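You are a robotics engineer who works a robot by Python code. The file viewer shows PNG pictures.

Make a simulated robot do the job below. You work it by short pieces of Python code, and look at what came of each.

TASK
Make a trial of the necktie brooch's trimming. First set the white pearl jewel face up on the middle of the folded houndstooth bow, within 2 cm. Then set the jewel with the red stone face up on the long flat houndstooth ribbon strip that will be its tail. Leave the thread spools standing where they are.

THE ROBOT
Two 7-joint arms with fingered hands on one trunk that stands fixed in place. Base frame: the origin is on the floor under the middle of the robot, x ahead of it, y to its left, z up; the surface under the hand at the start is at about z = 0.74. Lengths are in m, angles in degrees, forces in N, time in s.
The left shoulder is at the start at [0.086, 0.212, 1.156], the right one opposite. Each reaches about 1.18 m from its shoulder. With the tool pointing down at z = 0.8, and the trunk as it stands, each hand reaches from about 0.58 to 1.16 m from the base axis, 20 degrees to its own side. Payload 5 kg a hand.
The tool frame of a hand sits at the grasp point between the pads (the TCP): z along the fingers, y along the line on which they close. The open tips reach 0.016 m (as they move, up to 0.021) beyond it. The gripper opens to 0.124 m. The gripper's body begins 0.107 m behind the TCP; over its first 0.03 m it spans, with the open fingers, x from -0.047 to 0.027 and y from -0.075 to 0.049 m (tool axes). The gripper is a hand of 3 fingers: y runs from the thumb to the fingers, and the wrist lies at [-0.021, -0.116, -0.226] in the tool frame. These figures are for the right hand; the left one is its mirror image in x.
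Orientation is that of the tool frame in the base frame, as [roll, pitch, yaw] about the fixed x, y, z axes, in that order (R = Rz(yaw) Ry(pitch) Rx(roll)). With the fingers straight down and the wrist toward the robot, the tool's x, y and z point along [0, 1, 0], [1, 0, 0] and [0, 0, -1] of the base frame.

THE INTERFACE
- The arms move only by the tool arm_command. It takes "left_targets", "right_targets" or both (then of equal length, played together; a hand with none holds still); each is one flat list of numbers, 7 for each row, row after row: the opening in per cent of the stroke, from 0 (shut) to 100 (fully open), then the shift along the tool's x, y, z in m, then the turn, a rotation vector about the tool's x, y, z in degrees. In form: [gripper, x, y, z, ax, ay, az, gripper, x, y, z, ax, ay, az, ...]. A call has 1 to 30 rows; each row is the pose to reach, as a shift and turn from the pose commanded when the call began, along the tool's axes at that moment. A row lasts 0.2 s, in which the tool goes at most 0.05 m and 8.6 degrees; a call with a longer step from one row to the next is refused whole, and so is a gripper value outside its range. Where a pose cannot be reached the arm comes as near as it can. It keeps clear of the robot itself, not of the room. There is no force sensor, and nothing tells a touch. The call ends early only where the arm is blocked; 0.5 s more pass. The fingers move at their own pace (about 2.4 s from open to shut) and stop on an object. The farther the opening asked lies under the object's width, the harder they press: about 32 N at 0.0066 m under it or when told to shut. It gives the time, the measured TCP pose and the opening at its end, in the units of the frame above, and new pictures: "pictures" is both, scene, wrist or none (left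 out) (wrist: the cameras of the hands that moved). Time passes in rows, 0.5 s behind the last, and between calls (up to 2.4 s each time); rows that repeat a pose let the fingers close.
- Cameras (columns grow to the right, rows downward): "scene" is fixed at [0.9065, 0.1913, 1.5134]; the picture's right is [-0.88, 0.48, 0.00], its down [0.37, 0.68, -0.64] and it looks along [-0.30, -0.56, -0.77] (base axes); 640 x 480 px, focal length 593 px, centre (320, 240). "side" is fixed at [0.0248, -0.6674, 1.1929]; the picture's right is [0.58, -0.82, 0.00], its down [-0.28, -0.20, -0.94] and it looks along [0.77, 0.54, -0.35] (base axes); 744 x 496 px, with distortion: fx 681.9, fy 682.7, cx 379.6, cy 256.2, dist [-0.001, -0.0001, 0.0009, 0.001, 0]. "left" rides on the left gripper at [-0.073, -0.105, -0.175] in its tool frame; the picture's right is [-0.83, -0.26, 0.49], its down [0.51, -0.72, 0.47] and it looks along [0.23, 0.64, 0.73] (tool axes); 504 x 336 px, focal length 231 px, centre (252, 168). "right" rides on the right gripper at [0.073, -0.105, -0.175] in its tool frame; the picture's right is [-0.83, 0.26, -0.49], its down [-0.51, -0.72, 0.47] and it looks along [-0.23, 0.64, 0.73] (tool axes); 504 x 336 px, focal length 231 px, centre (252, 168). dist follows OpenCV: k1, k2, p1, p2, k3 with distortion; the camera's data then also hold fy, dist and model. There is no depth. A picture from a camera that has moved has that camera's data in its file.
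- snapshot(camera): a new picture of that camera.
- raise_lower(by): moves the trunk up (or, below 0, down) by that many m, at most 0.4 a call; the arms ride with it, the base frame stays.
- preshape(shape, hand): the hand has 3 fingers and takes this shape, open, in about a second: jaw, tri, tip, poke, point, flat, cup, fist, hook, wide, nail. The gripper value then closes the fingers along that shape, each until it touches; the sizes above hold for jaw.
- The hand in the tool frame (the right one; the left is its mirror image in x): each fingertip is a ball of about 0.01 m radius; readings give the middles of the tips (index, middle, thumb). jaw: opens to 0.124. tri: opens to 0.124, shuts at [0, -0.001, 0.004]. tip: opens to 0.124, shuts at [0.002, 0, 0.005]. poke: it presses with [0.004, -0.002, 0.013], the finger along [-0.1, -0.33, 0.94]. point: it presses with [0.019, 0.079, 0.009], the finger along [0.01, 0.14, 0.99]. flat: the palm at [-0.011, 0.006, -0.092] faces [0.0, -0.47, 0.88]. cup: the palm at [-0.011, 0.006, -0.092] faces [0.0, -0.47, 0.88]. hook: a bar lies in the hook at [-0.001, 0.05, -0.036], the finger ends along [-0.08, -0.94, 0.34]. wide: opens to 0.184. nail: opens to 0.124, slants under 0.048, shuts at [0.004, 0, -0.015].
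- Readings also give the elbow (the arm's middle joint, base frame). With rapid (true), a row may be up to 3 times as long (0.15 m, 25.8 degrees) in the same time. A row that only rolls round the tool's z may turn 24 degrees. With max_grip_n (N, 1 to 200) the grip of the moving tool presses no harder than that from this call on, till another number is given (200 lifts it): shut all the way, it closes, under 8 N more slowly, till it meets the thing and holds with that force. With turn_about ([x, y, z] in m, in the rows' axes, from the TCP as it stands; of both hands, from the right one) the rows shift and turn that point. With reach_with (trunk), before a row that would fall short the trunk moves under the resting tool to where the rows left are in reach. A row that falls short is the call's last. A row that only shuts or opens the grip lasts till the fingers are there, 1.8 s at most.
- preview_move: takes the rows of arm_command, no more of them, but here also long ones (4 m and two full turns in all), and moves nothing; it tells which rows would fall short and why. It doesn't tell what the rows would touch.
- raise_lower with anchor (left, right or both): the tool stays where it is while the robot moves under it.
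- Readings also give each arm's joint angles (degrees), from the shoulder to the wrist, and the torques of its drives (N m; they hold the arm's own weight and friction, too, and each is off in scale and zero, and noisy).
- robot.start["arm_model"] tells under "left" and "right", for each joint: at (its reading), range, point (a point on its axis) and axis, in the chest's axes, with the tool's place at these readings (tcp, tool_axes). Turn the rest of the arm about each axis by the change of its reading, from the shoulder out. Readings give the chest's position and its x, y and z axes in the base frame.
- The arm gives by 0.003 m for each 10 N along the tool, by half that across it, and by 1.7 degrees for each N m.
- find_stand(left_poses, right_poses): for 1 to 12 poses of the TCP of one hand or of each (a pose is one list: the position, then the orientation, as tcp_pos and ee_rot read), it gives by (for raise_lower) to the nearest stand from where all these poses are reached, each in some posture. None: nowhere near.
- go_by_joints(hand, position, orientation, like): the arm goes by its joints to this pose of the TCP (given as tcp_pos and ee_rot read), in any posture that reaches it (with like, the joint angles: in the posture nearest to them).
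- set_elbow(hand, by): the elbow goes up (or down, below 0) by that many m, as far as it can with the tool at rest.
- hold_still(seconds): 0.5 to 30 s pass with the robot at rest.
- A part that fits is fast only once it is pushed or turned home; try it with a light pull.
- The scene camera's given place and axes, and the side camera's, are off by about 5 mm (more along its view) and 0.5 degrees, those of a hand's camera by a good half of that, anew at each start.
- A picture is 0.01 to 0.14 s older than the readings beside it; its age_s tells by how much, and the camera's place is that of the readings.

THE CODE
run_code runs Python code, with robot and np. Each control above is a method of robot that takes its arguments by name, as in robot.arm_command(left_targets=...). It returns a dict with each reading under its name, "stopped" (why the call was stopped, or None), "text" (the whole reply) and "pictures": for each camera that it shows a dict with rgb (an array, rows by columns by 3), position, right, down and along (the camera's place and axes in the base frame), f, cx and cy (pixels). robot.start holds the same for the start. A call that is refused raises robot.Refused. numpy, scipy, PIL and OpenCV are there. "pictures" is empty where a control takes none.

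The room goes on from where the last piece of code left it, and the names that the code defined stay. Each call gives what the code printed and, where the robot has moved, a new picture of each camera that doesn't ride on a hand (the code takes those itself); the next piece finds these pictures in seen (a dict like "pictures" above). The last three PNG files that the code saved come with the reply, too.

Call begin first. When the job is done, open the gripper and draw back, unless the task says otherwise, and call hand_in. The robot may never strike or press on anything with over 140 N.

Request:
begin()

```text
The code runs in /workdir/runs/start0.
time_s: 0.0
left_tcp_pos: [0.7046, 0.0632, 1.0175]
left_ee_rot: [180.0, 0.0, 90.0]
left_width: 0.1236
left_shape: jaw
left_fingertips: [[-0.0098, 0.0706, 0.004], [0.0161, 0.0713, 0.0046], [-0.0003, -0.0717, 0.0024]]
left_joint angles: [91.8, 26.6, -40.8, 119.8, 38.3, -115.2, 53.7]
left_joint torques: [38.22, 2.61, 14.18, 2.15, -1.07, 0.94, 0.49]
left_elbow: [0.4784, 0.4064, 0.9557]
right_tcp_pos: [0.5398, -0.5283, 0.9788]
right_ee_rot: [179.9, -0.1, 90.0]
right_width: 0.1237
right_shape: jaw
right_fingertips: [[0.0093, 0.071, 0.0047], [-0.0162, 0.0727, 0.0055], [-0.0007, -0.0719, 0.0016]]
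right_joint angles: [28.9, 146.3, -36.0, 126.3, 41.5, 3.8, 90.9]
right_joint torques: [17.33, 25.11, 4.22, -10.56, -0.22, 0.01, 0.27]
right_elbow: [0.1422, -0.4975, 1.5417]
trunk travel left (down, up): [-0.349, 0.214]
chest position: [0.07, 0.0, 1.1668]
chest axes: [[0.8425, 0.0, -0.5387], [0.0, 1.0, 0.0], [0.5387, 0.0, 0.8425]]
at 0 s; pictures: scene, side
```

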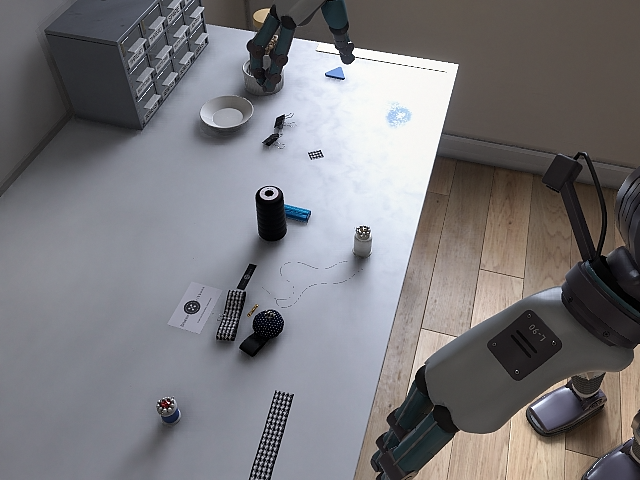

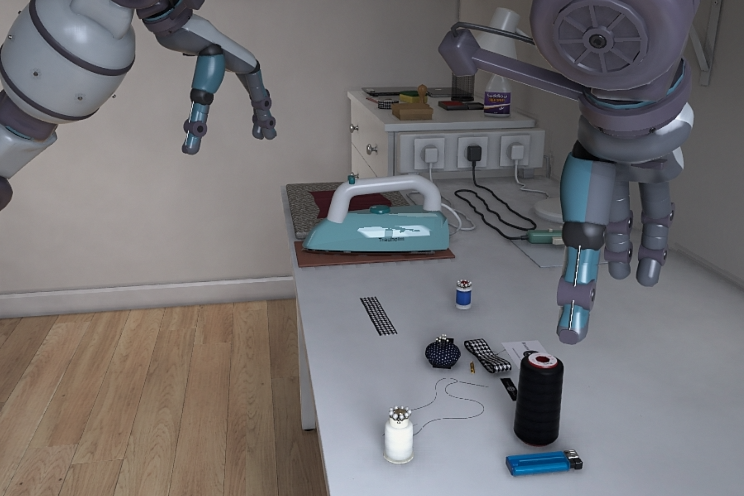

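```python
from PIL import Image
import cv2
print(robot.start.keys())
print(robot.start['text'])
P={}
for c in ['scene','side','left','right']:
    r=robot.snapshot(camera=c)
    P[c]=r['pictures'][c]
    print(c,{k:v for k,v in P[c].items() if k!='rgb'})
def crop(p,x0,y0,x1,y1,s,name):
    im=Image.fromarray(np.asarray(p['rgb']).astype(np.uint8)).crop((x0,y0,x1,y1)).resize((int((x1-x0)*s),int((y1-y0)*s)),Image.BICUBIC)
    im.save(name)
crop(P['scene'],130,170,400,480,4,'a.png')
crop(P['side'],330,260,620,490,4,'b.png')
crop(P['left'],0,0,504,336,2,'c.png')
```

```text
dict_keys(['stopped', 'text', 'time_s', 'left_tcp_pos', 'left_ee_rot', 'left_width', 'left_shape', 'left_fingertips', 'left_joint angles', 'left_joint torques', 'left_elbow', 'right_tcp_pos', 'right_ee_rot', 'right_width', 'right_shape', 'right_fingertips', 'right_joint angles', 'right_joint torques', 'right_elbow', 'trunk travel left (down, up)', 'chest position', 'chest axes', 'pictures', 'arm_model'])
time_s: 0.0
left_tcp_pos: [0.7046, 0.0632, 1.0175]
left_ee_rot: [180.0, 0.0, 90.0]
left_width: 0.1236
left_shape: jaw
left_fingertips: [[-0.0098, 0.0706, 0.004], [0.0161, 0.0713, 0.0046], [-0.0003, -0.0717, 0.0024]]
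left_joint angles: [91.8, 26.6, -40.8, 119.8, 38.3, -115.2, 53.7]
left_joint torques: [38.22, 2.61, 14.18, 2.15, -1.07, 0.94, 0.49]
left_elbow: [0.4784, 0.4064, 0.9557]
right_tcp_pos: [0.5398, -0.5283, 0.9788]
right_ee_rot: [179.9, -0.1, 90.0]
right_width: 0.1237
right_shape: jaw
right_fingertips: [[0.0093, 0.071, 0.0047], [-0.0162, 0.0727, 0.0055], [-0.0007, -0.0719, 0.0016]]
right_joint angles: [28.9, 146.3, -36.0, 126.3, 41.5, 3.8, 90.9]
right_joint torques: [17.33, 25.11, 4.22, -10.56, -0.22, 0.01, 0.27]
right_elbow: [0.1422, -0.4975, 1.5417]
trunk travel left (down, up): [-0.349, 0.214]
chest position: [0.07, 0.0, 1.1668]
chest axes: [[0.8425, 0.0, -0.5387], [0.0, 1.0, 0.0], [0.5387, 0.0, 0.8425]]
scene {'position': array([0.9065, 0.1913, 1.5134]), 'right': array([-0.8787,  0.4773,  0.    ]), 'down': array([ 0.3676,  0.6767, -0.638 ]), 'along': array([-0.3045, -0.5606, -0.7701]), 'f': 592.6, 'cx': 320.0, 'cy': 240.0, 'age_s': 0.049}
side {'position': array([ 0.0248, -0.6674,  1.1929]), 'right': array([ 0.5754, -0.8179,  0.    ]), 'down': array([-0.2825, -0.1987, -0.9385]), 'along': array([ 0.7675,  0.54  , -0.3454]), 'f': 681.9, 'cx': 379.6, 'cy': 256.2, 'fy': 682.7, 'dist': array([-0.001 , -0.0001,  0.0009,  0.001 ,  0.    ]), 'model': 'radial', 'age_s': 0.031}
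left {'position': array([ 0.5983, -0.0079,  1.1924]), 'right': array([-0.2617, -0.8301, -0.4924]), 'down': array([-0.7217,  0.507 , -0.4713]), 'along': array([ 0.6409,  0.2321, -0.7318]), 'f': 231.2, 'cx': 252.0, 'cy': 168.0, 'age_s': 0.021}
right {'position': array([ 0.4343, -0.456 ,  1.1531]), 'right': array([ 0.2614, -0.8306,  0.4916]), 'down': array([-0.7204, -0.5069, -0.4733]), 'along': array([ 0.6424, -0.2304, -0.7309]), 'f': 231.2, 'cx': 252.0, 'cy': 168.0, 'age_s': 0.017}
at 0 s; pictures: a.png, b.png, c.png
```

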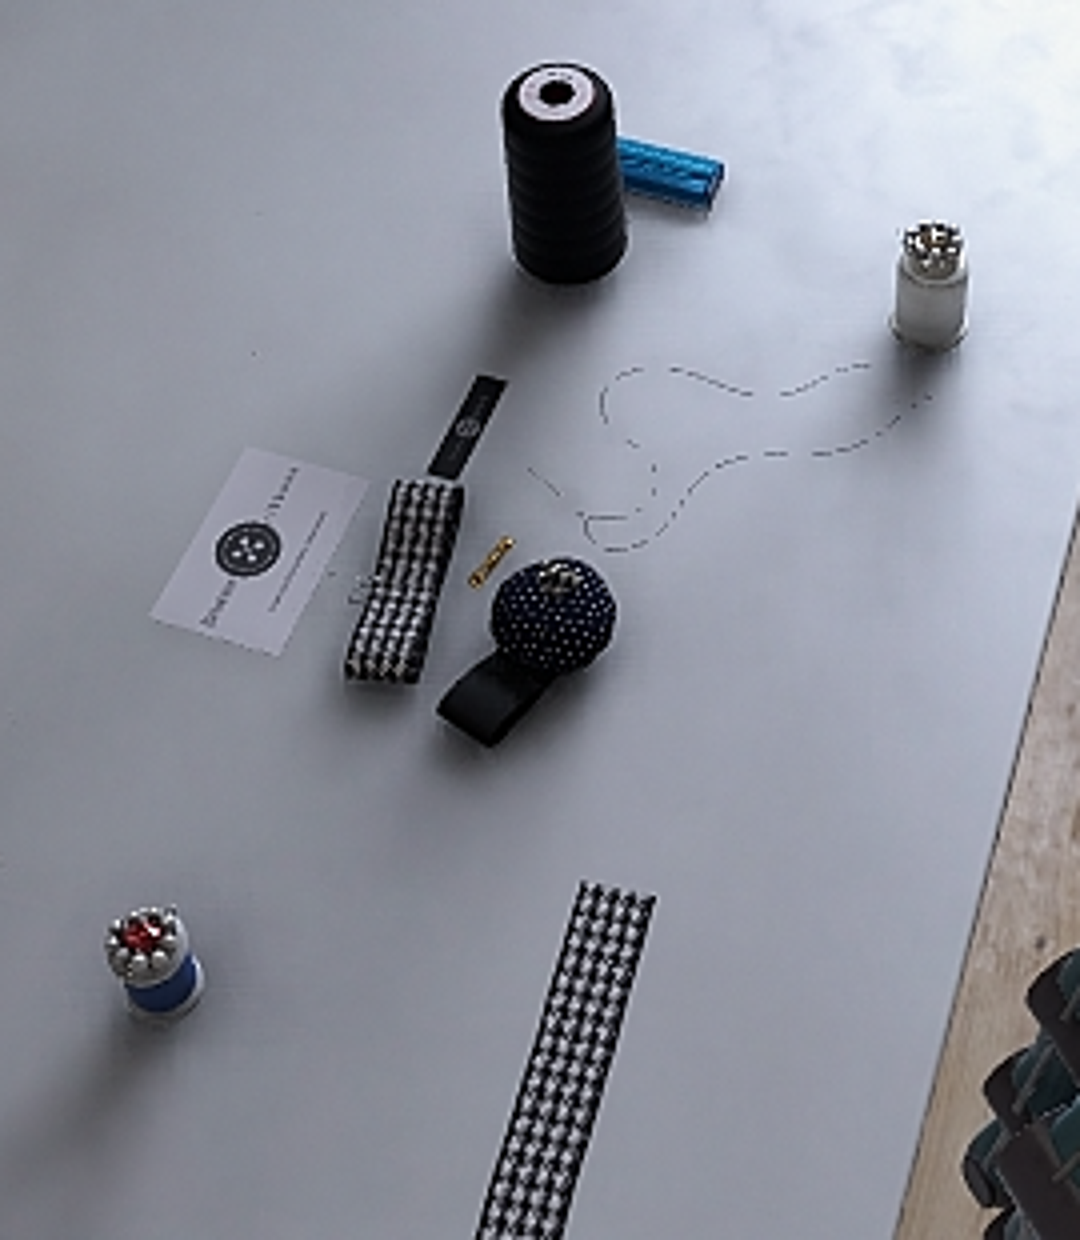

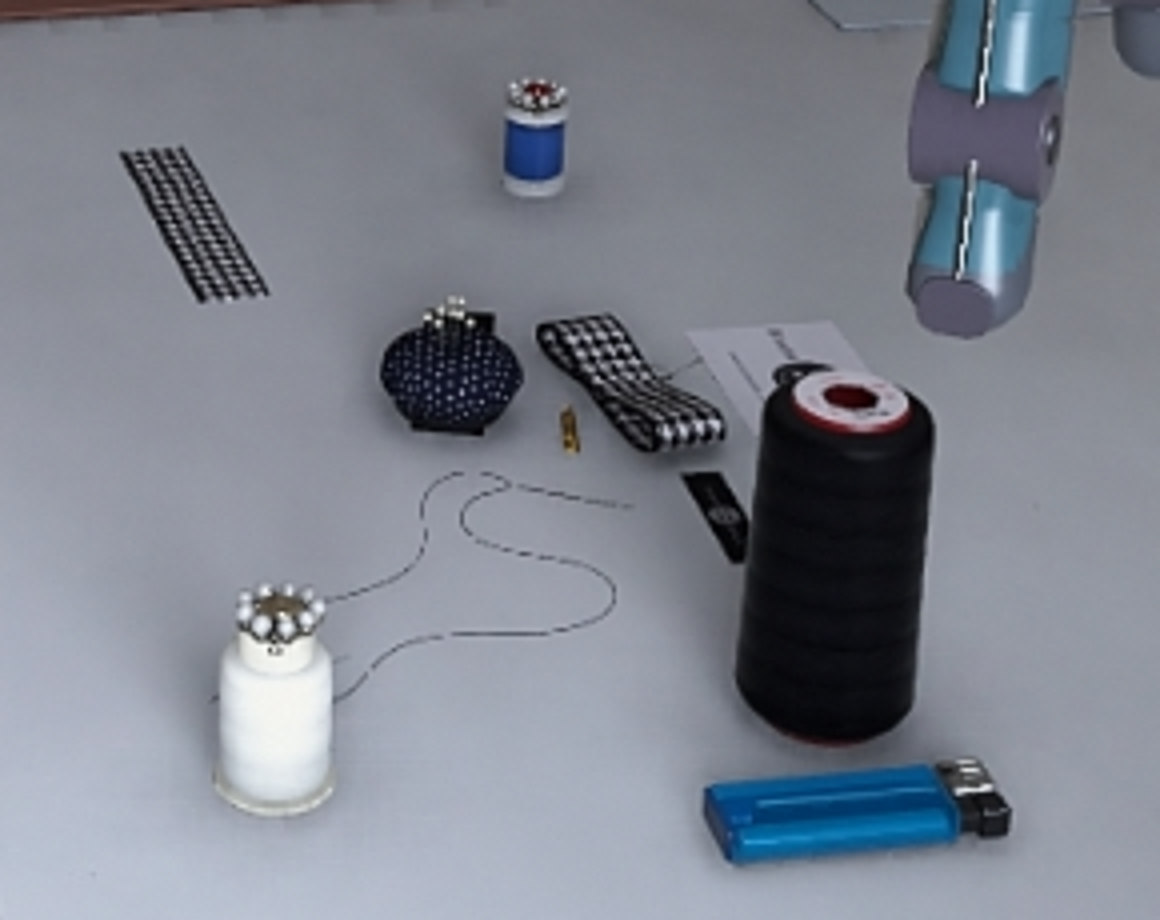

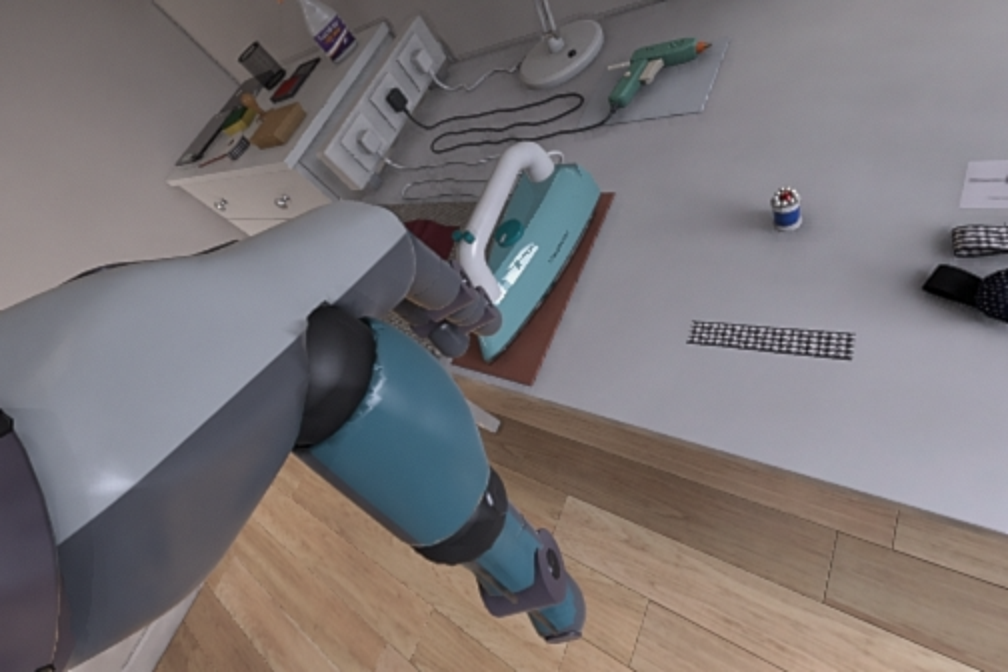

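```python
def ray(p,u,v):
    fy=p.get('fy',p['f'])
    d=np.array(p['along'])+np.array(p['right'])*(u-p['cx'])/p['f']+np.array(p['down'])*(v-p['cy'])/fy
    return np.array(p['position']),d/np.linalg.norm(d)
def tri(obs):
    A=np.zeros((3,3));b=np.zeros(3)
    R=[ray(*o) for o in obs]
    for o,d in R:
        M=np.eye(3)-np.outer(d,d);A+=M;b+=M@o
    x=np.linalg.solve(A,b)
    return x,[round(float(np.linalg.norm(np.cross(x-o,d))),4) for o,d in R]
def onz(p,u,v,z):
    o,d=ray(p,u,v);return o+d*(z-o[2])/d[2]
def proj(p,x):
    v=np.array(x)-p['position'];z=v@p['along']
    return np.array([p['cx']+p['f']*(v@p['right'])/z,p['cy']+p.get('fy',p['f'])*(v@p['down'])/z])
np.set_printoptions(precision=4,suppress=True)
sc=lambda X,Y:(P['scene'],130+X/4,170+Y/4)
sd=lambda X,Y:(P['side'],330+X/4,260+Y/4)
lf=lambda X,Y:(P['left'],X/2,Y/2)
print('white',tri([sc(933,242),sd(280,610)]))
print('red',tri([sc(143,938),sd(537,94)]),tri([sc(143,938),sd(537,94),lf(785,196)]))
print('bow',tri([sc(405,585),sd(628,378)]))
print('strip c1',tri([sc(656,897),sd(198,302),lf(853,360)]))
print('strip c2',tri([sc(582,882),sd(269,294),lf(855,333)]))
print('strip c3',tri([sd(121,153),lf(687,343)]))
print('strip c4',tri([sd(184,147),lf(694,320)]))
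print('black top',tri([sc(557,92),sd(850,397)]))
print('pin top',tri([sc(558,573),sd(450,310)]))
print('gold',tri([sc(492,562),sd(570,430)]))
print('label',tri([sc(468,427),sd(722,515)]))
crop(P['right'],0,0,504,336,2,'c.png')
print(robot.start['arm_model'])
```

```text
white (array([ 0.5481, -0.3243,  0.7848]), [0.0013, 0.0013])
red (array([ 0.9274, -0.197 ,  0.7747]), [0.0008, 0.0008]) (array([ 0.9255, -0.2007,  0.7764]), [0.0049, 0.0016, 0.006])
bow (array([ 0.7935, -0.3056,  0.7396]), [0.0021, 0.0021])
strip c1 (array([ 0.7629, -0.1503,  0.7363]), [0.0051, 0.0021, 0.0062])
strip c2 (array([ 0.7835, -0.1677,  0.7363]), [0.0049, 0.0018, 0.0059])
strip c3 (array([ 0.8509, -0.0495,  0.7407]), [0.0022, 0.0022])
strip c4 (array([ 0.8699, -0.0683,  0.7418]), [0.0027, 0.0027])
black top (array([ 0.6623, -0.4327,  0.8311]), [0.0023, 0.0023])
pin top (array([ 0.7465, -0.2616,  0.7727]), [0.0014, 0.0014])
gold (array([ 0.7587, -0.3021,  0.7343]), [0.0017, 0.0017])
label (array([ 0.7401, -0.3666,  0.7332]), [0.0015, 0.0015])
{'left': {'at': [91.82, 26.59, -40.78, 119.81, 38.29, -115.17, 53.68], 'range': [[-66.0, 170.0], [-23.0, 147.0], [-147.0, 147.0], [2.0, 144.0], [-164.0, 164.0], [-115.0, 115.0], [-172.0, 172.0]], 'point': [[0.02, 0.1279, 0.0], [0.02, 0.2117, 0.0], [0.1483, 0.276, 0.0041], [0.4572, 0.4049, 0.0411], [0.4599, 0.3053, 0.1476], [0.3964, 0.0863, 0.343], [0.4479, 0.0863, 0.3238]], 'axis': [[0.0, -1.0, 0.0], [-0.0318, 0.0, 0.9995], [-0.8938, -0.4476, -0.0284], [0.3595, -0.6771, -0.6421], [0.2116, 0.7293, -0.6506], [-0.2809, -0.5922, -0.7552], [-0.9373, -0.0001, 0.3486]], 'slides': [False, False, False, False, False, False, False], 'tcp': [0.6154, 0.065, 0.2154], 'tool_axes': [[0.0, 1.0, 0.0001], [0.8425, 0.0, 0.5387], [0.5387, 0.0001, -0.8425]]}, 'right': {'at': [28.94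, 146.3, -36.01, 126.33, 41.54, 3.76, 90.88], 'range': [[-66.0, 170.0], [-23.0, 147.0], [-147.0, 147.0], [2.0, 144.0], [-164.0, 164.0], [-115.0, 115.0], [-172.0, 172.0]], 'point': [[0.02, -0.128, 0.0], [0.02, -0.2117, 0.0], [-0.0378, -0.2914, 0.1045], [-0.1415, -0.4947, 0.3521], [-0.0025, -0.5304, 0.3265], [0.2786, -0.5501, 0.2227], [0.3301, -0.5501, 0.2035]], 'axis': [[0.0, -1.0, 0.0], [-0.8751, 0.0, -0.484], [-0.4026, -0.5548, 0.728], [0.2973, 0.673, 0.6773], [0.936, -0.0654, -0.3459], [0.3475, 0.0152, 0.9375], [0.9377, 0.0002, -0.3476]], 'slides': [False, False, False, False, False, False, False], 'tcp': [0.4977, -0.5287, 0.0953], 'tool_axes': [[-0.0001, 1.0, 0.0002], [0.8419, 0.0, 0.5397], [0.5397, 0.0002, -0.8419]]}}
at 0 s; pictures: c.png
```

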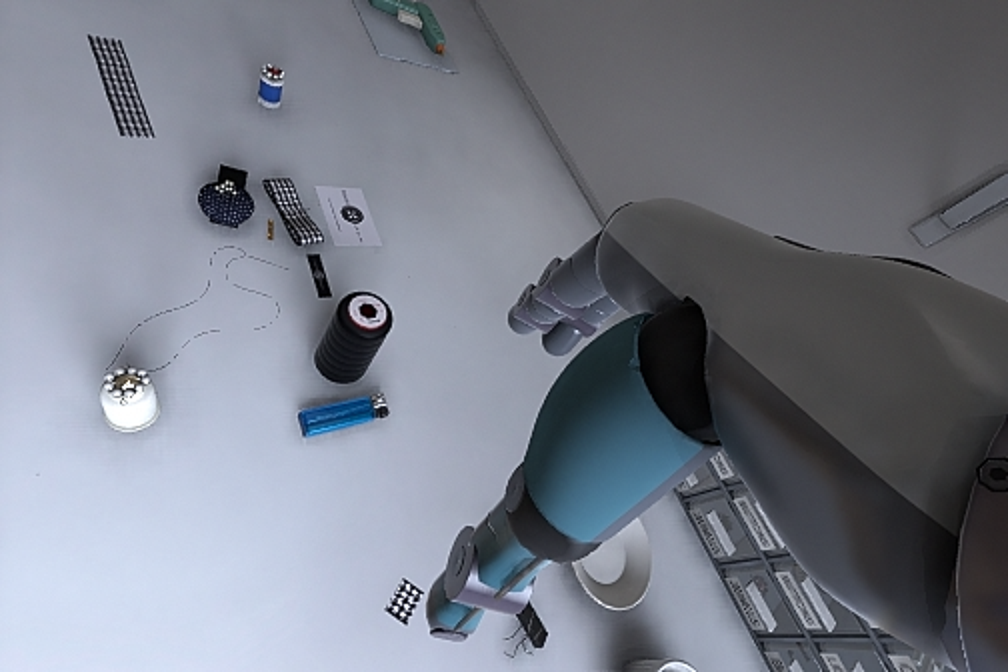

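```python
from scipy.spatial.transform import Rotation as Ro
def Rm(rpy): return Ro.from_euler('xyz',rpy,degrees=True)
S={'last':robot.start}
CMD={'right':[np.array(robot.start['right_tcp_pos']),Rm(robot.start['right_ee_rot']),100.0],
     'left':[np.array(robot.start['left_tcp_pos']),Rm(robot.start['left_ee_rot']),100.0]}
def show(r,h='right'):
    print('t',r.get('time_s'),'stop',r.get('stopped'),'pos',r[h+'_tcp_pos'],'rot',r[h+'_ee_rot'],'w',r[h+'_width'],'tips',r[h+'_fingertips'],'q',r[h+'_joint angles'])
def sync(r,h='right'):
    CMD[h][0]=np.array(r[h+'_tcp_pos']);CMD[h][1]=Rm(r[h+'_ee_rot'])
def rows_to(pos,rot,g,h,step,astep,hold,g0=None):
    p0,R0,gc=CMD[h]
    d=R0.inv().apply(np.array(pos)-p0); rv=(R0.inv()*rot).as_rotvec(degrees=True)
    n=max(1,int(np.ceil(max(np.linalg.norm(d)/step,np.linalg.norm(rv)/astep))))
    rows=[]
    for i in range(1,n+1):
        s=i/n
        rows.append([g]+list(d*s)+list(rv*s))
    rows+= [rows[-1]]*hold
    return rows
def move(pos=None,rot=None,g=None,h='right',step=0.025,astep=6,hold=0,pics='wrist',quiet=False,**kw):
    if pos is None: pos=CMD[h][0]
    if rot is None: rot=CMD[h][1]
    elif not isinstance(rot,Ro): rot=Rm(rot)
    if g is None: g=CMD[h][2]
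    rows=rows_to(pos,rot,g,h,step,astep,hold)
    assert len(rows)<=30,len(rows)
    a={h+'_targets':[float(x) for r in rows for x in r]}
    if pics: a['pictures']=pics
    r=robot.arm_command(**a,**kw)
    CMD[h]=[np.array(pos,float),rot,g]
    S['last']=r
    if not quiet: show(r,h)
    err=np.linalg.norm(np.array(r[h+'_tcp_pos'])-CMD[h][0])
    if r['stopped'] or err>0.004: print('!!! err',err,r['text'])
    return r
def prev(pos,rot,h='right'):
    rows=rows_to(pos,Rm(rot) if not isinstance(rot,Ro) else rot,CMD[h][2],h,0.04,8,0)
    print(robot.preview_move(**{h+'_targets':[float(x) for r in rows for x in r]})['text'])
r=robot.preshape(shape='tip',hand='right');show(r)
for g in [60,40,30,20,15]:
    r=move(g=g,pics='wrist')
crop(r['pictures']['right'],0,0,504,336,2,'c.png')
```

```text
t 0.9 stop None pos [0.5398, -0.5283, 0.9789] rot [179.9, -0.1, 90.0] w 0.1191 tips [[0.0007, 0.0665, 0.0042], [-0.013, -0.004, -0.0511], [-0.0007, -0.0719, 0.0016]] q [29.0, 146.3, -36.0, 126.3, 41.5, 3.7, 90.9]
t 2.5 stop None pos [0.5398, -0.5283, 0.9788] rot [179.9, -0.1, 90.0] w 0.0744 tips [[0.0002, 0.0458, 0.0052], [-0.0123, -0.0042, -0.057], [-0.0002, -0.0485, 0.0035]] q [28.9, 146.3, -36.0, 126.3, 41.5, 3.8, 90.9]
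t 3.7 stop None pos [0.5398, -0.5283, 0.9788] rot [179.9, -0.1, 90.0] w 0.0477 tips [[0.001, 0.0331, 0.005], [-0.0123, -0.0042, -0.057], [0.0005, -0.0357, 0.0035]] q [28.9, 146.3, -36.0, 126.3, 41.5, 3.8, 90.9]
t 4.8 stop None pos [0.5398, -0.5283, 0.9788] rot [179.9, -0.1, 90.0] w 0.0353 tips [[0.0006, 0.0266, 0.0048], [-0.0123, -0.0042, -0.057], [-0.0002, -0.03, 0.0036]] q [28.9, 146.3, -36.0, 126.3, 41.5, 3.8, 90.9]
t 5.9 stop None pos [0.5398, -0.5283, 0.9788] rot [179.9, -0.1, 90.0] w 0.0229 tips [[0.0014, 0.021, 0.0053], [-0.0123, -0.0042, -0.057], [-0.0004, -0.0235, 0.0044]] q [28.9, 146.3, -36.0, 126.3, 41.5, 3.8, 90.9]
t 6.8 stop None pos [0.5398, -0.5283, 0.9789] rot [179.9, -0.1, 90.0] w 0.0181 tips [[0.0045, 0.0085, 0.0018], [-0.0134, -0.0043, -0.0597], [0.0014, -0.0067, -0.0008]] q [28.9, 146.3, -36.0, 126.3, 41.5, 3.8, 90.9]
at 7 s; pictures: scene, side, c.png
```

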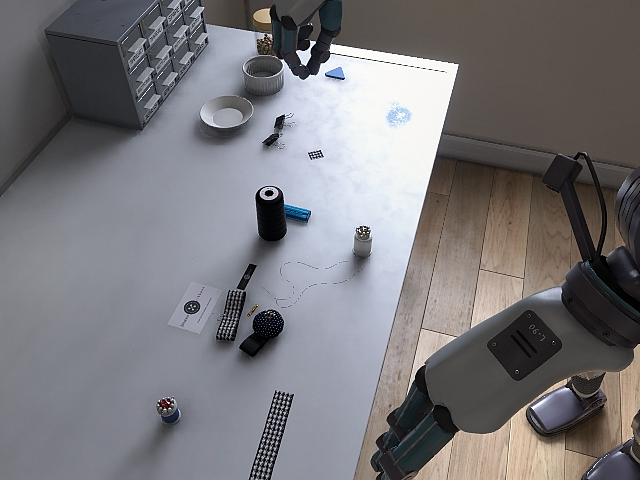

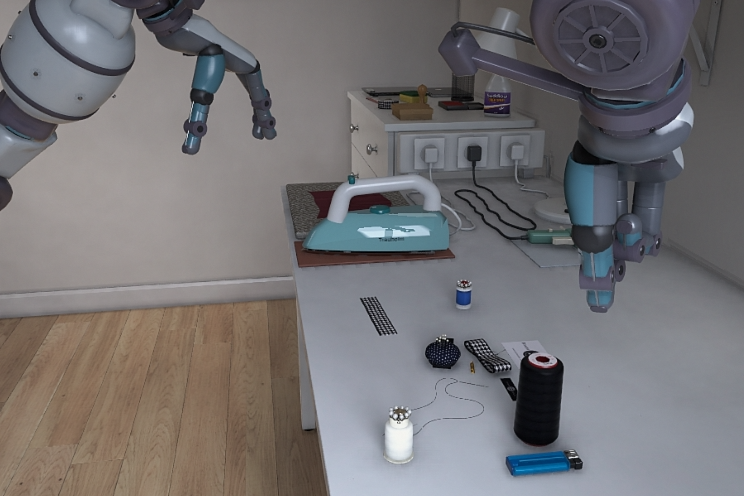

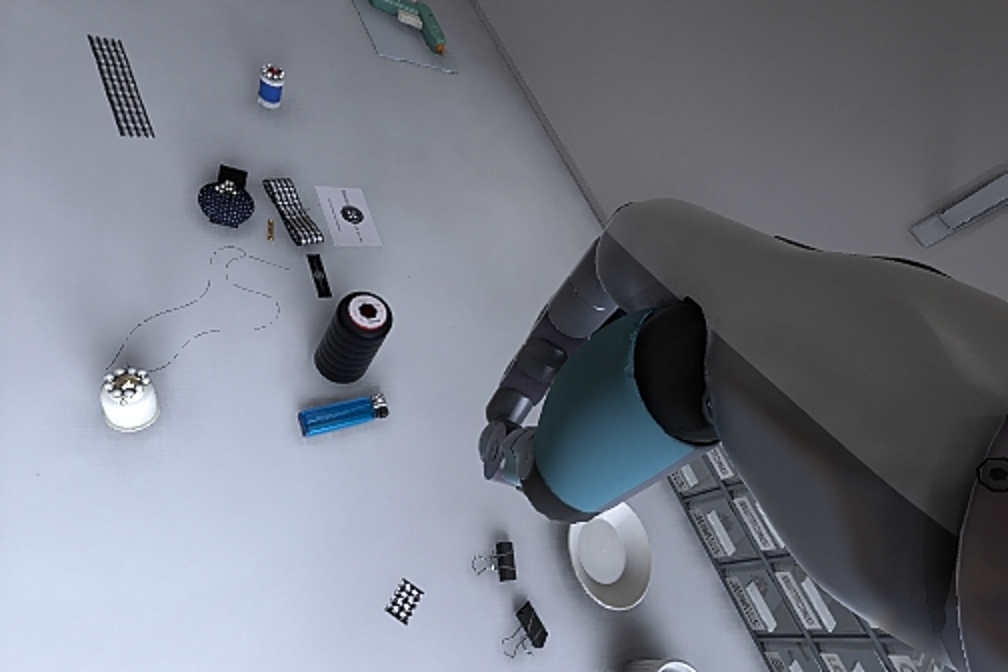

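```python
r=robot.hold_still(seconds=1.0);show(r)
print(r['text'])
ims=[]
def grab(c): return robot.snapshot(camera=c)['pictures'][c]
def cr(p,x0,y0,x1,y1,s):
    return Image.fromarray(np.asarray(p['rgb']).astype(np.uint8)).crop((int(x0),int(y0),int(x1),int(y1))).resize((int((int(x1)-int(x0))*s),int((int(y1)-int(y0))*s)),Image.BICUBIC)
def hcat(ims,name):
    W=sum(i.width for i in ims);H=max(i.height for i in ims)
    o=Image.new('RGB',(W,H));x=0
    for i in ims:o.paste(i,(x,0));x+=i.width
    o.save(name)
ims.append(cr(grab('scene'),260,0,360,100,4))
for g in [18,20,25]:
    r=move(g=g,hold=3,pics=None)
    ims.append(cr(grab('scene'),260,0,360,100,4))
hcat(ims,'a.png')
```

```text
t 7.8 stop None pos [0.5398, -0.5283, 0.9788] rot [179.9, -0.1, 90.0] w 0.0173 tips [[0.0021, 0.0186, 0.0052], [-0.013, -0.0044, -0.0575], [0.0003, -0.0192, 0.0035]] q [28.9, 146.3, -36.0, 126.3, 41.5, 3.8, 90.9]
time_s: 7.8
left_tcp_pos: [0.7046, 0.0632, 1.0175]
left_ee_rot: [180.0, 0.0, 90.0]
left_width: 0.1236
left_shape: jaw
left_fingertips: [[-0.0098, 0.0706, 0.004], [0.0161, 0.0713, 0.0046], [-0.0003, -0.0717, 0.0024]]
left_joint angles: [91.8, 26.6, -40.8, 119.8, 38.3, -115.2, 53.7]
left_joint torques: [38.34, 2.29, 13.85, 2.18, -1.07, 0.95, 0.38]
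left_elbow: [0.4784, 0.4064, 0.9557]
right_tcp_pos: [0.5398, -0.5283, 0.9788]
right_ee_rot: [179.9, -0.1, 90.0]
right_width: 0.0173
right_shape: tip
right_fingertips: [[0.0021, 0.0186, 0.0052], [-0.013, -0.0044, -0.0575], [0.0003, -0.0192, 0.0035]]
right_joint angles: [28.9, 146.3, -36.0, 126.3, 41.5, 3.8, 90.9]
right_joint torques: [17.29, 25.0, 3.93, -10.34, -0.2, 0.0, 0.24]
right_elbow: [0.1422, -0.4975, 1.5417]
trunk travel left (down, up): [-0.349, 0.214]
chest position: [0.07, 0.0, 1.1668]
chest axes: [[0.8425, 0.0, -0.5387], [0.0, 1.0, 0.0], [0.5387, 0.0, 0.8425]]
t 8.9 stop None pos [0.5398, -0.5283, 0.9788] rot [179.9, -0.1, 90.0] w 0.0208 tips [[0.0014, 0.0207, 0.0053], [-0.013, -0.0044, -0.0575], [-0.0004, -0.0217, 0.0038]] q [28.9, 146.3, -36.0, 126.3, 41.5, 3.8, 90.9]
t 9.9 stop None pos [0.5398, -0.5283, 0.9788] rot [179.9, -0.1, 90.0] w 0.0231 tips [[0.0018, 0.0216, 0.0056], [-0.013, -0.0044, -0.0575], [-0.0003, -0.0231, 0.0048]] q [28.9, 146.3, -36.0, 126.3, 41.5, 3.8, 90.9]
t 11.3 stop None pos [0.5398, -0.5283, 0.9788] rot [179.9, -0.1, 90.0] w 0.029 tips [[0.0012, 0.0258, 0.0047], [-0.013, -0.0044, -0.0575], [0.0007, -0.0249, 0.0042]] q [28.9, 146.3, -36.0, 126.3, 41.5, 3.8, 90.9]
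at 11 s; pictures: scene, side, a.png
```

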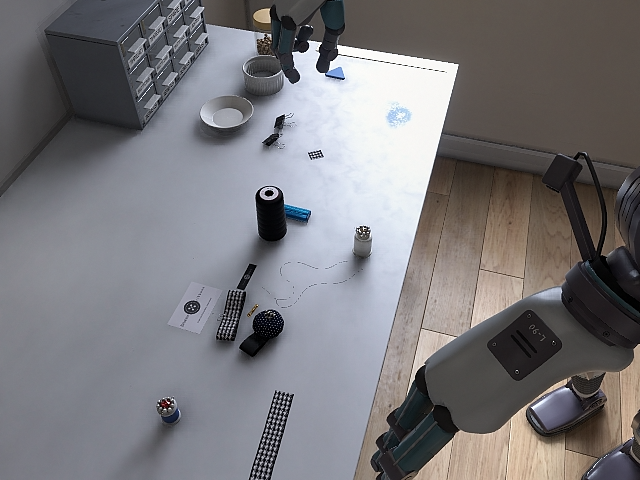

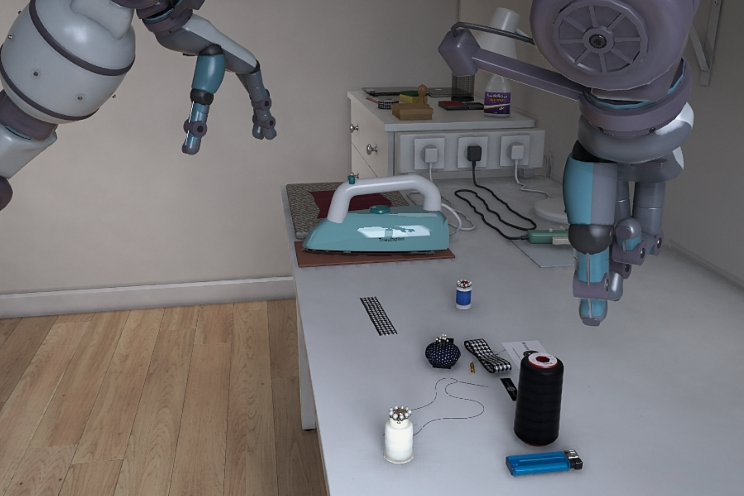

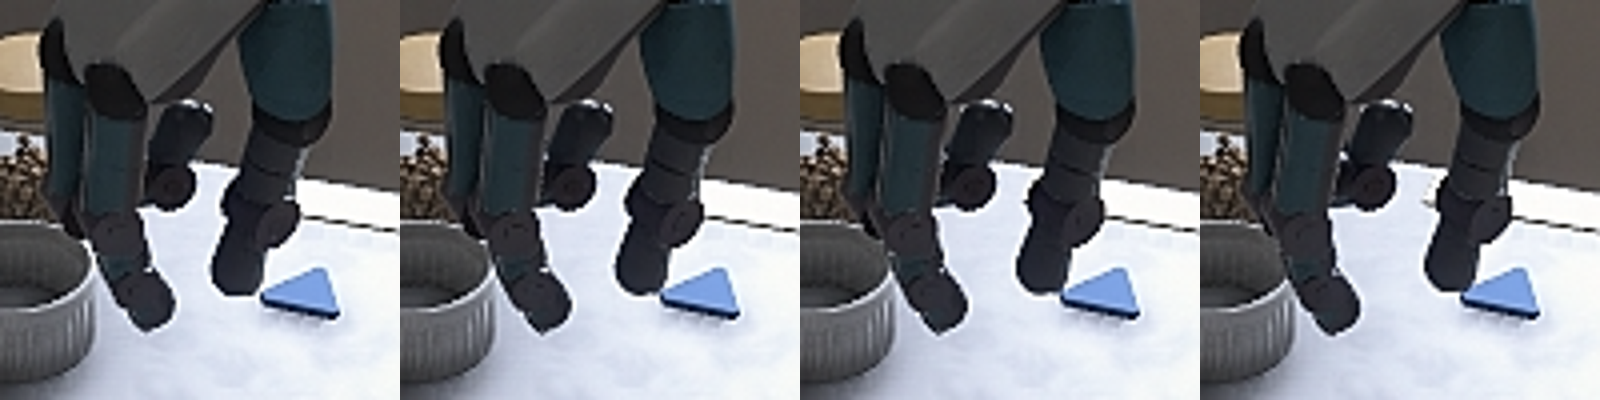

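```python
prev([0.548,-0.324,0.79],[180,0,90])
r=move([0.548,-0.38,0.92],[180,0,90],g=42)
V=[]
V.append(r['pictures']['right'])
r=move([0.548,-0.324,0.85],hold=1)
V.append(r['pictures']['right'])
crop(V[0],0,0,504,336,2.5,'a.png')
crop(V[1],0,0,504,336,2.5,'b.png')
```

```text
every row is in reach
right fingertips at the last pose, as now bent (base frame): [[0.573, -0.324, 0.785], [0.544, -0.338, 0.847], [0.522, -0.325, 0.786]]
t 13.2 stop None pos [0.5474, -0.3805, 0.9206] rot [-180.0, 0.0, 90.0] w 0.0472 tips [[-0.0012, 0.0348, 0.0046], [-0.013, -0.0044, -0.0575], [0.0001, -0.0356, 0.0049]] q [22.3, 134.2, -15.7, 138.6, 40.4, -24.6, 96.4]
t 14.6 stop None pos [0.5465, -0.3272, 0.8518] rot [179.9, -0.1, 90.0] w 0.0472 tips [[-0.0012, 0.0348, 0.0046], [-0.013, -0.0044, -0.0575], [0.0001, -0.0356, 0.0049]] q [5.7, 124.7, -1.5, 140.6, 31.9, -39.7, 101.7]
at 15 s; pictures: scene, side, a.png, b.png
```

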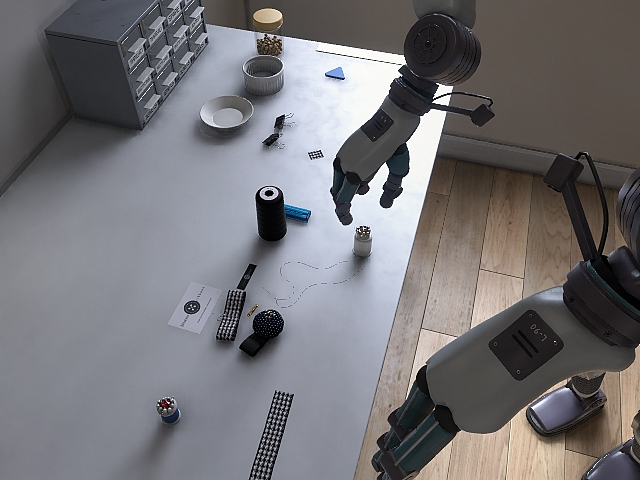

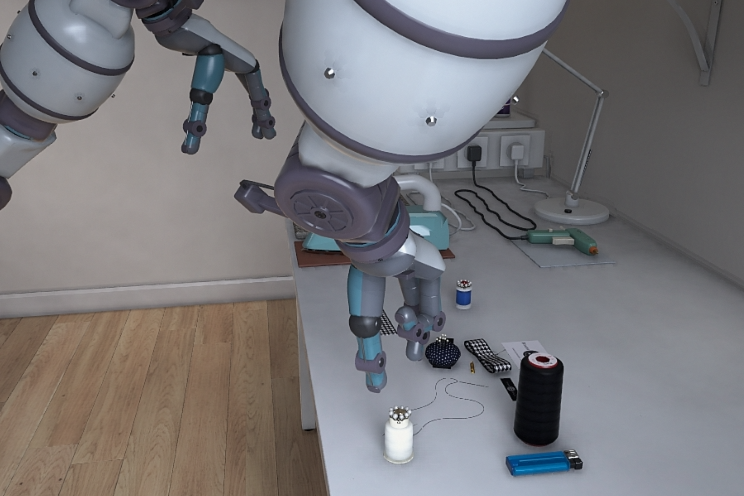

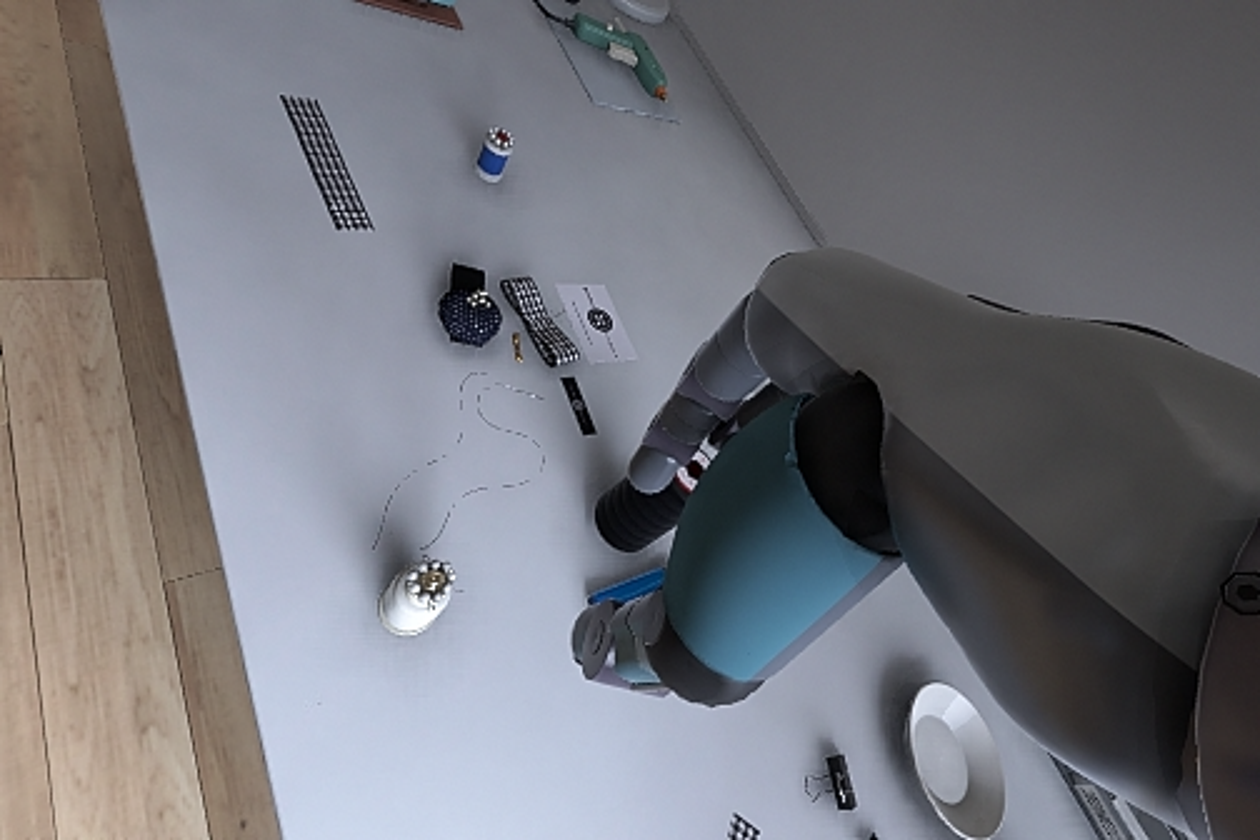

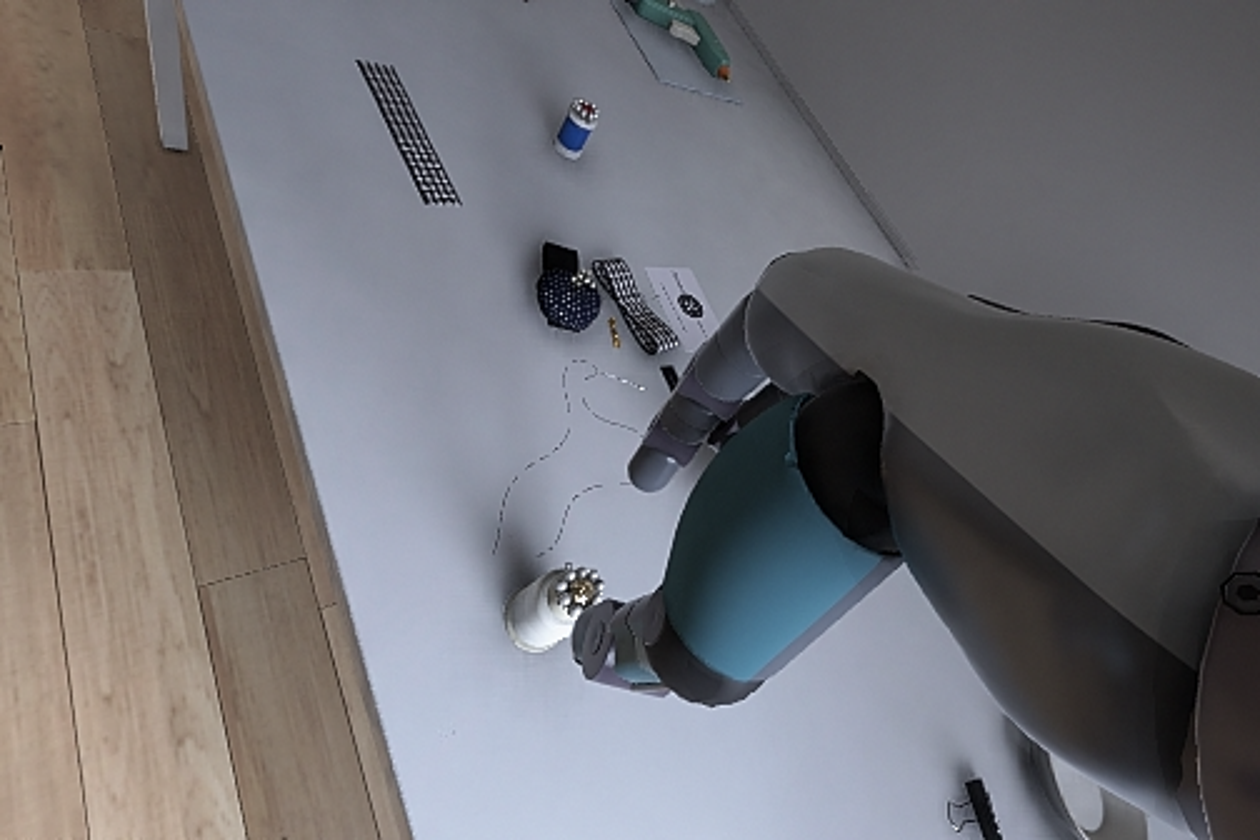

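```python
print(robot.find_stand(right_poses=[[0.548,-0.324,0.79,180,0,90],[0.7935,-0.3056,0.76,180,0,90],[0.927,-0.197,0.78,180,0,90],[0.82,-0.11,0.75,180,0,90]])['text'])
r=move([0.548,-0.345,0.88],hold=1)
r=robot.raise_lower(by=0.08,anchor='right');print(r['text'])
W=np.array([0.548,-0.3243,0.78])
def around(p,X,h,s):
    u,v=proj(p,X);return cr(p,round(u)-h,round(v)-h,round(u)+h,round(v)+h,s)
hcat([around(P['side'],W-[0,0,0.015],40,7),around(P['scene'],W-[0,0,0.015],28,10),around(V[1],W,28,10)],'a.png')
Rd=np.array([0.9274,-0.197,0.765])
hcat([around(P['side'],Rd,28,10),around(P['scene'],Rd,28,10)],'b.png')
```

```text
by: 0.0
t 15.5 stop None pos [0.5486, -0.3464, 0.8789] rot [179.9, -0.1, 90.0] w 0.0472 tips [[-0.0012, 0.0348, 0.0046], [-0.013, -0.0044, -0.0575], [0.0001, -0.0356, 0.0049]] q [13.5, 127.3, -7.2, 140.1, 36.3, -34.6, 98.5]
time_s: 17.4
left_tcp_pos: [0.7047, 0.0652, 1.0962]
left_ee_rot: [-179.9, 0.0, 90.0]
left_width: 0.1236
left_shape: jaw
left_fingertips: [[-0.0098, 0.0706, 0.004], [0.0161, 0.0713, 0.0046], [-0.0003, -0.0717, 0.0024]]
left_joint angles: [86.2, 25.1, -39.3, 117.8, 36.5, -115.1, 51.2]
left_joint torques: [40.06, 2.38, 13.61, 2.34, -1.13, 0.88, 0.38]
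left_elbow: [0.4675, 0.3925, 1.0305]
right_tcp_pos: [0.5483, -0.3463, 0.8792]
right_ee_rot: [-180.0, -0.1, 90.0]
right_width: 0.0472
right_shape: tip
right_fingertips: [[-0.0012, 0.0348, 0.0046], [-0.013, -0.0044, -0.0575], [0.0001, -0.0356, 0.0049]]
right_joint angles: [-7.6, 120.6, 1.2, 136.0, 26.2, -39.7, 101.3]
right_joint torques: [23.92, 20.26, 8.28, -0.91, -0.99, -0.11, 0.22]
right_elbow: [0.2436, -0.6224, 1.4134]
trunk travel left (down, up): [-0.429, 0.134]
chest position: [0.0559, -0.001, 1.2431]
chest axes: [[0.8863, 0.0, -0.463], [0.0, 1.0, 0.0], [0.463, 0.0, 0.8863]]
at 17 s; pictures: scene, side, a.png, b.png
```

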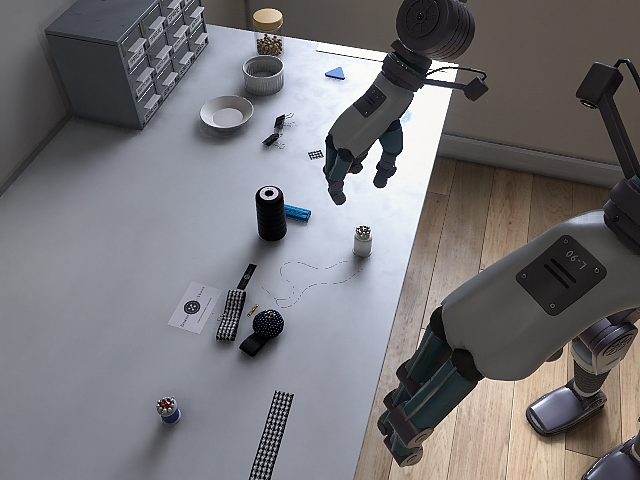

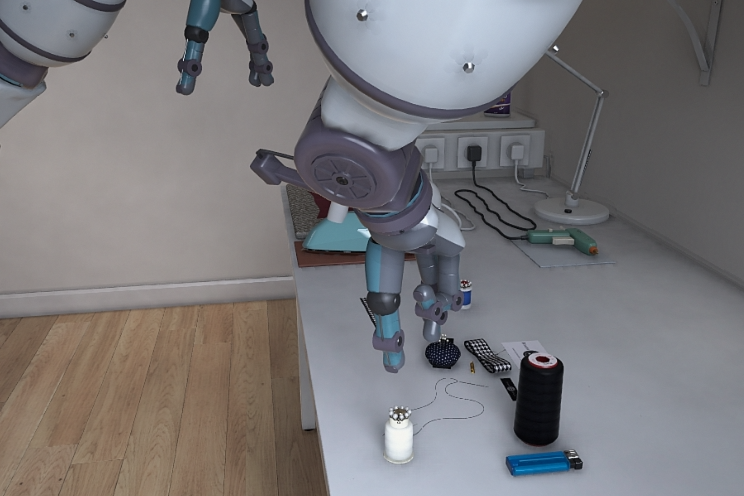

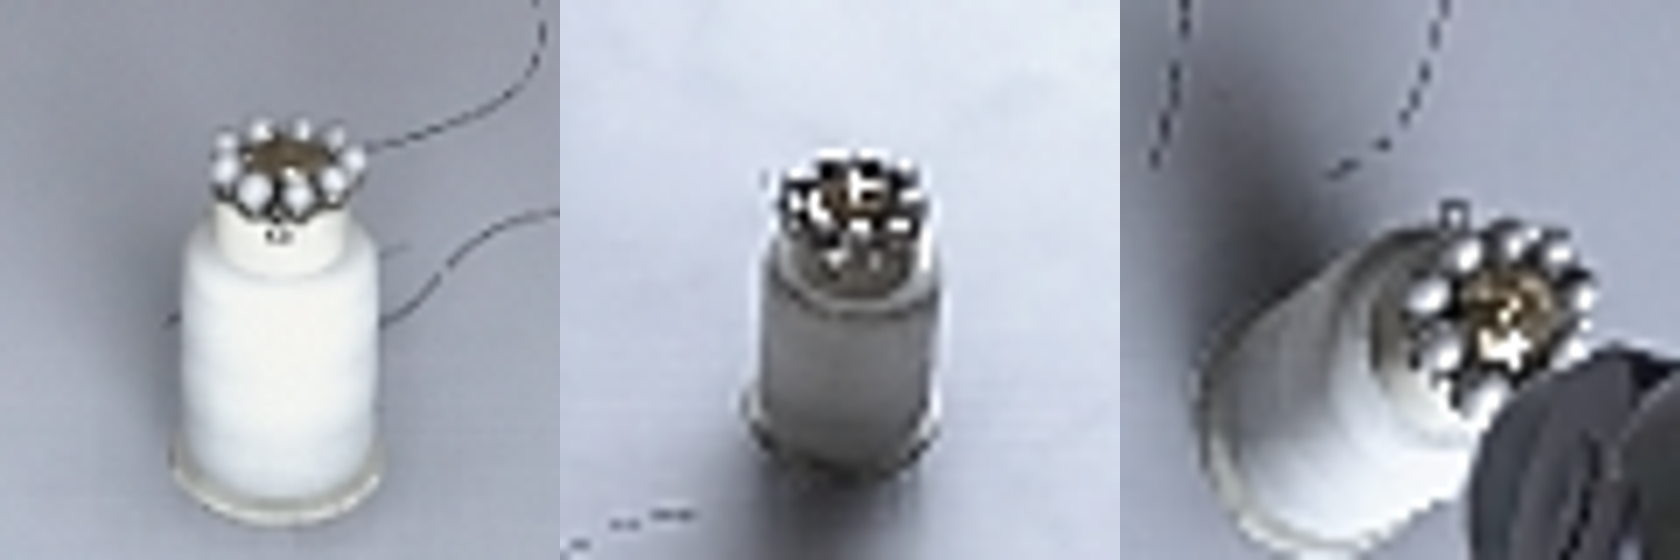

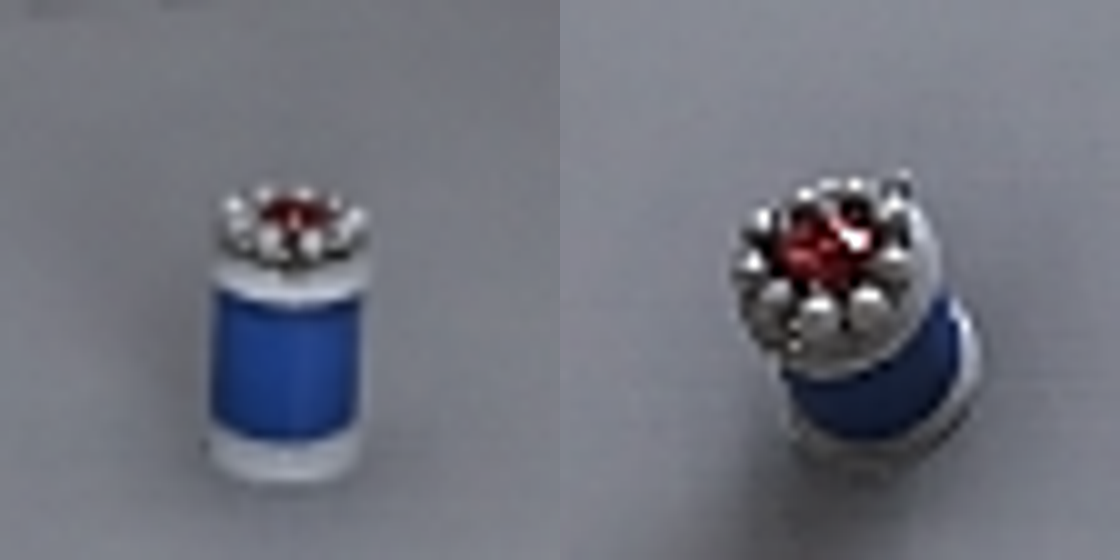

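```python
sync(r,'left')
prev([0.70,0.22,1.10],[180,0,90],'left')
r=move([0.70,0.22,1.10],[180,0,90],h='left',pics=None)
V=[]
def view(pos,rot):
    r=move(pos,rot,pics=None,quiet=True)
    r=robot.hold_still(seconds=0.6);show(r)
    p=dict(grab('right'));p['tp']=np.array(r['right_tcp_pos']);p['tr']=r['right_ee_rot'];p['tips']=r['right_fingertips']
    V.append(p);return p
view([0.56,-0.37,0.87],[180,0,90])
view([0.56,-0.37,0.87],[180,0,50])
view([0.64,-0.34,0.89],[180,0,50])
view([0.66,-0.34,0.89],[180,0,120])
view([0.78,-0.36,0.87],[180,0,120])
view([0.80,-0.35,0.85],[180,0,60])
def grid(ps,name,s=1.5,nc=3):
    ims=[cr(p,0,0,504,336,s) for p in ps];w,h=ims[0].size
    o=Image.new('RGB',(w*nc,h*((len(ims)+nc-1)//nc)))
    for i,m in enumerate(ims):o.paste(m,((i%nc)*w,(i//nc)*h))
    o.save(name)
grid(V,'a.png',1.5,2)
```

```text
every row is in reach
left fingertips at the last pose, as now bent (base frame): [[0.77, 0.211, 1.097], [0.77, 0.236, 1.096], [0.627, 0.22, 1.099]]
t 19.4 stop None pos [0.6994, 0.2186, 1.1005] rot [180.0, 0.0, 90.0] w 0.1236 tips [[-0.0098, 0.0706, 0.004], [0.0161, 0.0713, 0.0046], [-0.0003, -0.0717, 0.0024]] q [89.1, 49.5, -41.9, 120.5, 53.6, -99.7, 50.4]
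t 20.9 stop None pos [0.5587, -0.3709, 0.8696] rot [179.9, -0.1, 90.0] w 0.0472 tips [[-0.0012, 0.0348, 0.0046], [-0.013, -0.0044, -0.0575], [0.0001, -0.0356, 0.0049]] q [-7.4, 119.5, -0.6, 132.8, 25.8, -36.6, 99.4]
t 23.4 stop None pos [0.5595, -0.3703, 0.8689] rot [180.0, 0.2, 49.9] w 0.0472 tips [[-0.0012, 0.0348, 0.0046], [-0.013, -0.0044, -0.0575], [0.0001, -0.0356, 0.0049]] q [-21.5, 123.6, 17.1, 134.7, 41.6, -67.7, 128.6]
t 25.3 stop None pos [0.6397, -0.3421, 0.8908] rot [180.0, 0.2, 49.9] w 0.0472 tips [[-0.0012, 0.0348, 0.0046], [-0.013, -0.0044, -0.0575], [0.0001, -0.0356, 0.0049]] q [-24.5, 132.2, 24.3, 125.5, 51.3, -64.0, 126.1]
t 28.9 stop None pos [0.6601, -0.3407, 0.8892] rot [-180.0, 0.1, 119.9] w 0.0472 tips [[-0.0012, 0.0348, 0.0046], [-0.013, -0.0044, -0.0575], [0.0001, -0.0356, 0.0049]] q [-15.5, 133.5, 5.0, 115.6, 34.8, -4.3, 77.7]
t 30.9 stop None pos [0.7802, -0.3607, 0.8695] rot [-179.9, 0.2, 119.8] w 0.0472 tips [[-0.0012, 0.0348, 0.0046], [-0.013, -0.0044, -0.0575], [0.0001, -0.0356, 0.0049]] q [-27.1, 144.3, 7.6, 95.5, 39.2, 8.3, 81.3]
t 34.2 stop None pos [0.7992, -0.3508, 0.8488] rot [179.9, 0.1, 60.1] w 0.0472 tips [[-0.0012, 0.0348, 0.0046], [-0.013, -0.0044, -0.0575], [0.0001, -0.0356, 0.0049]] q [-39.7, 136.1, 35.8, 100.4, 54.1, -50.8, 105.7]
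at 34 s; pictures: scene, side, a.png
```

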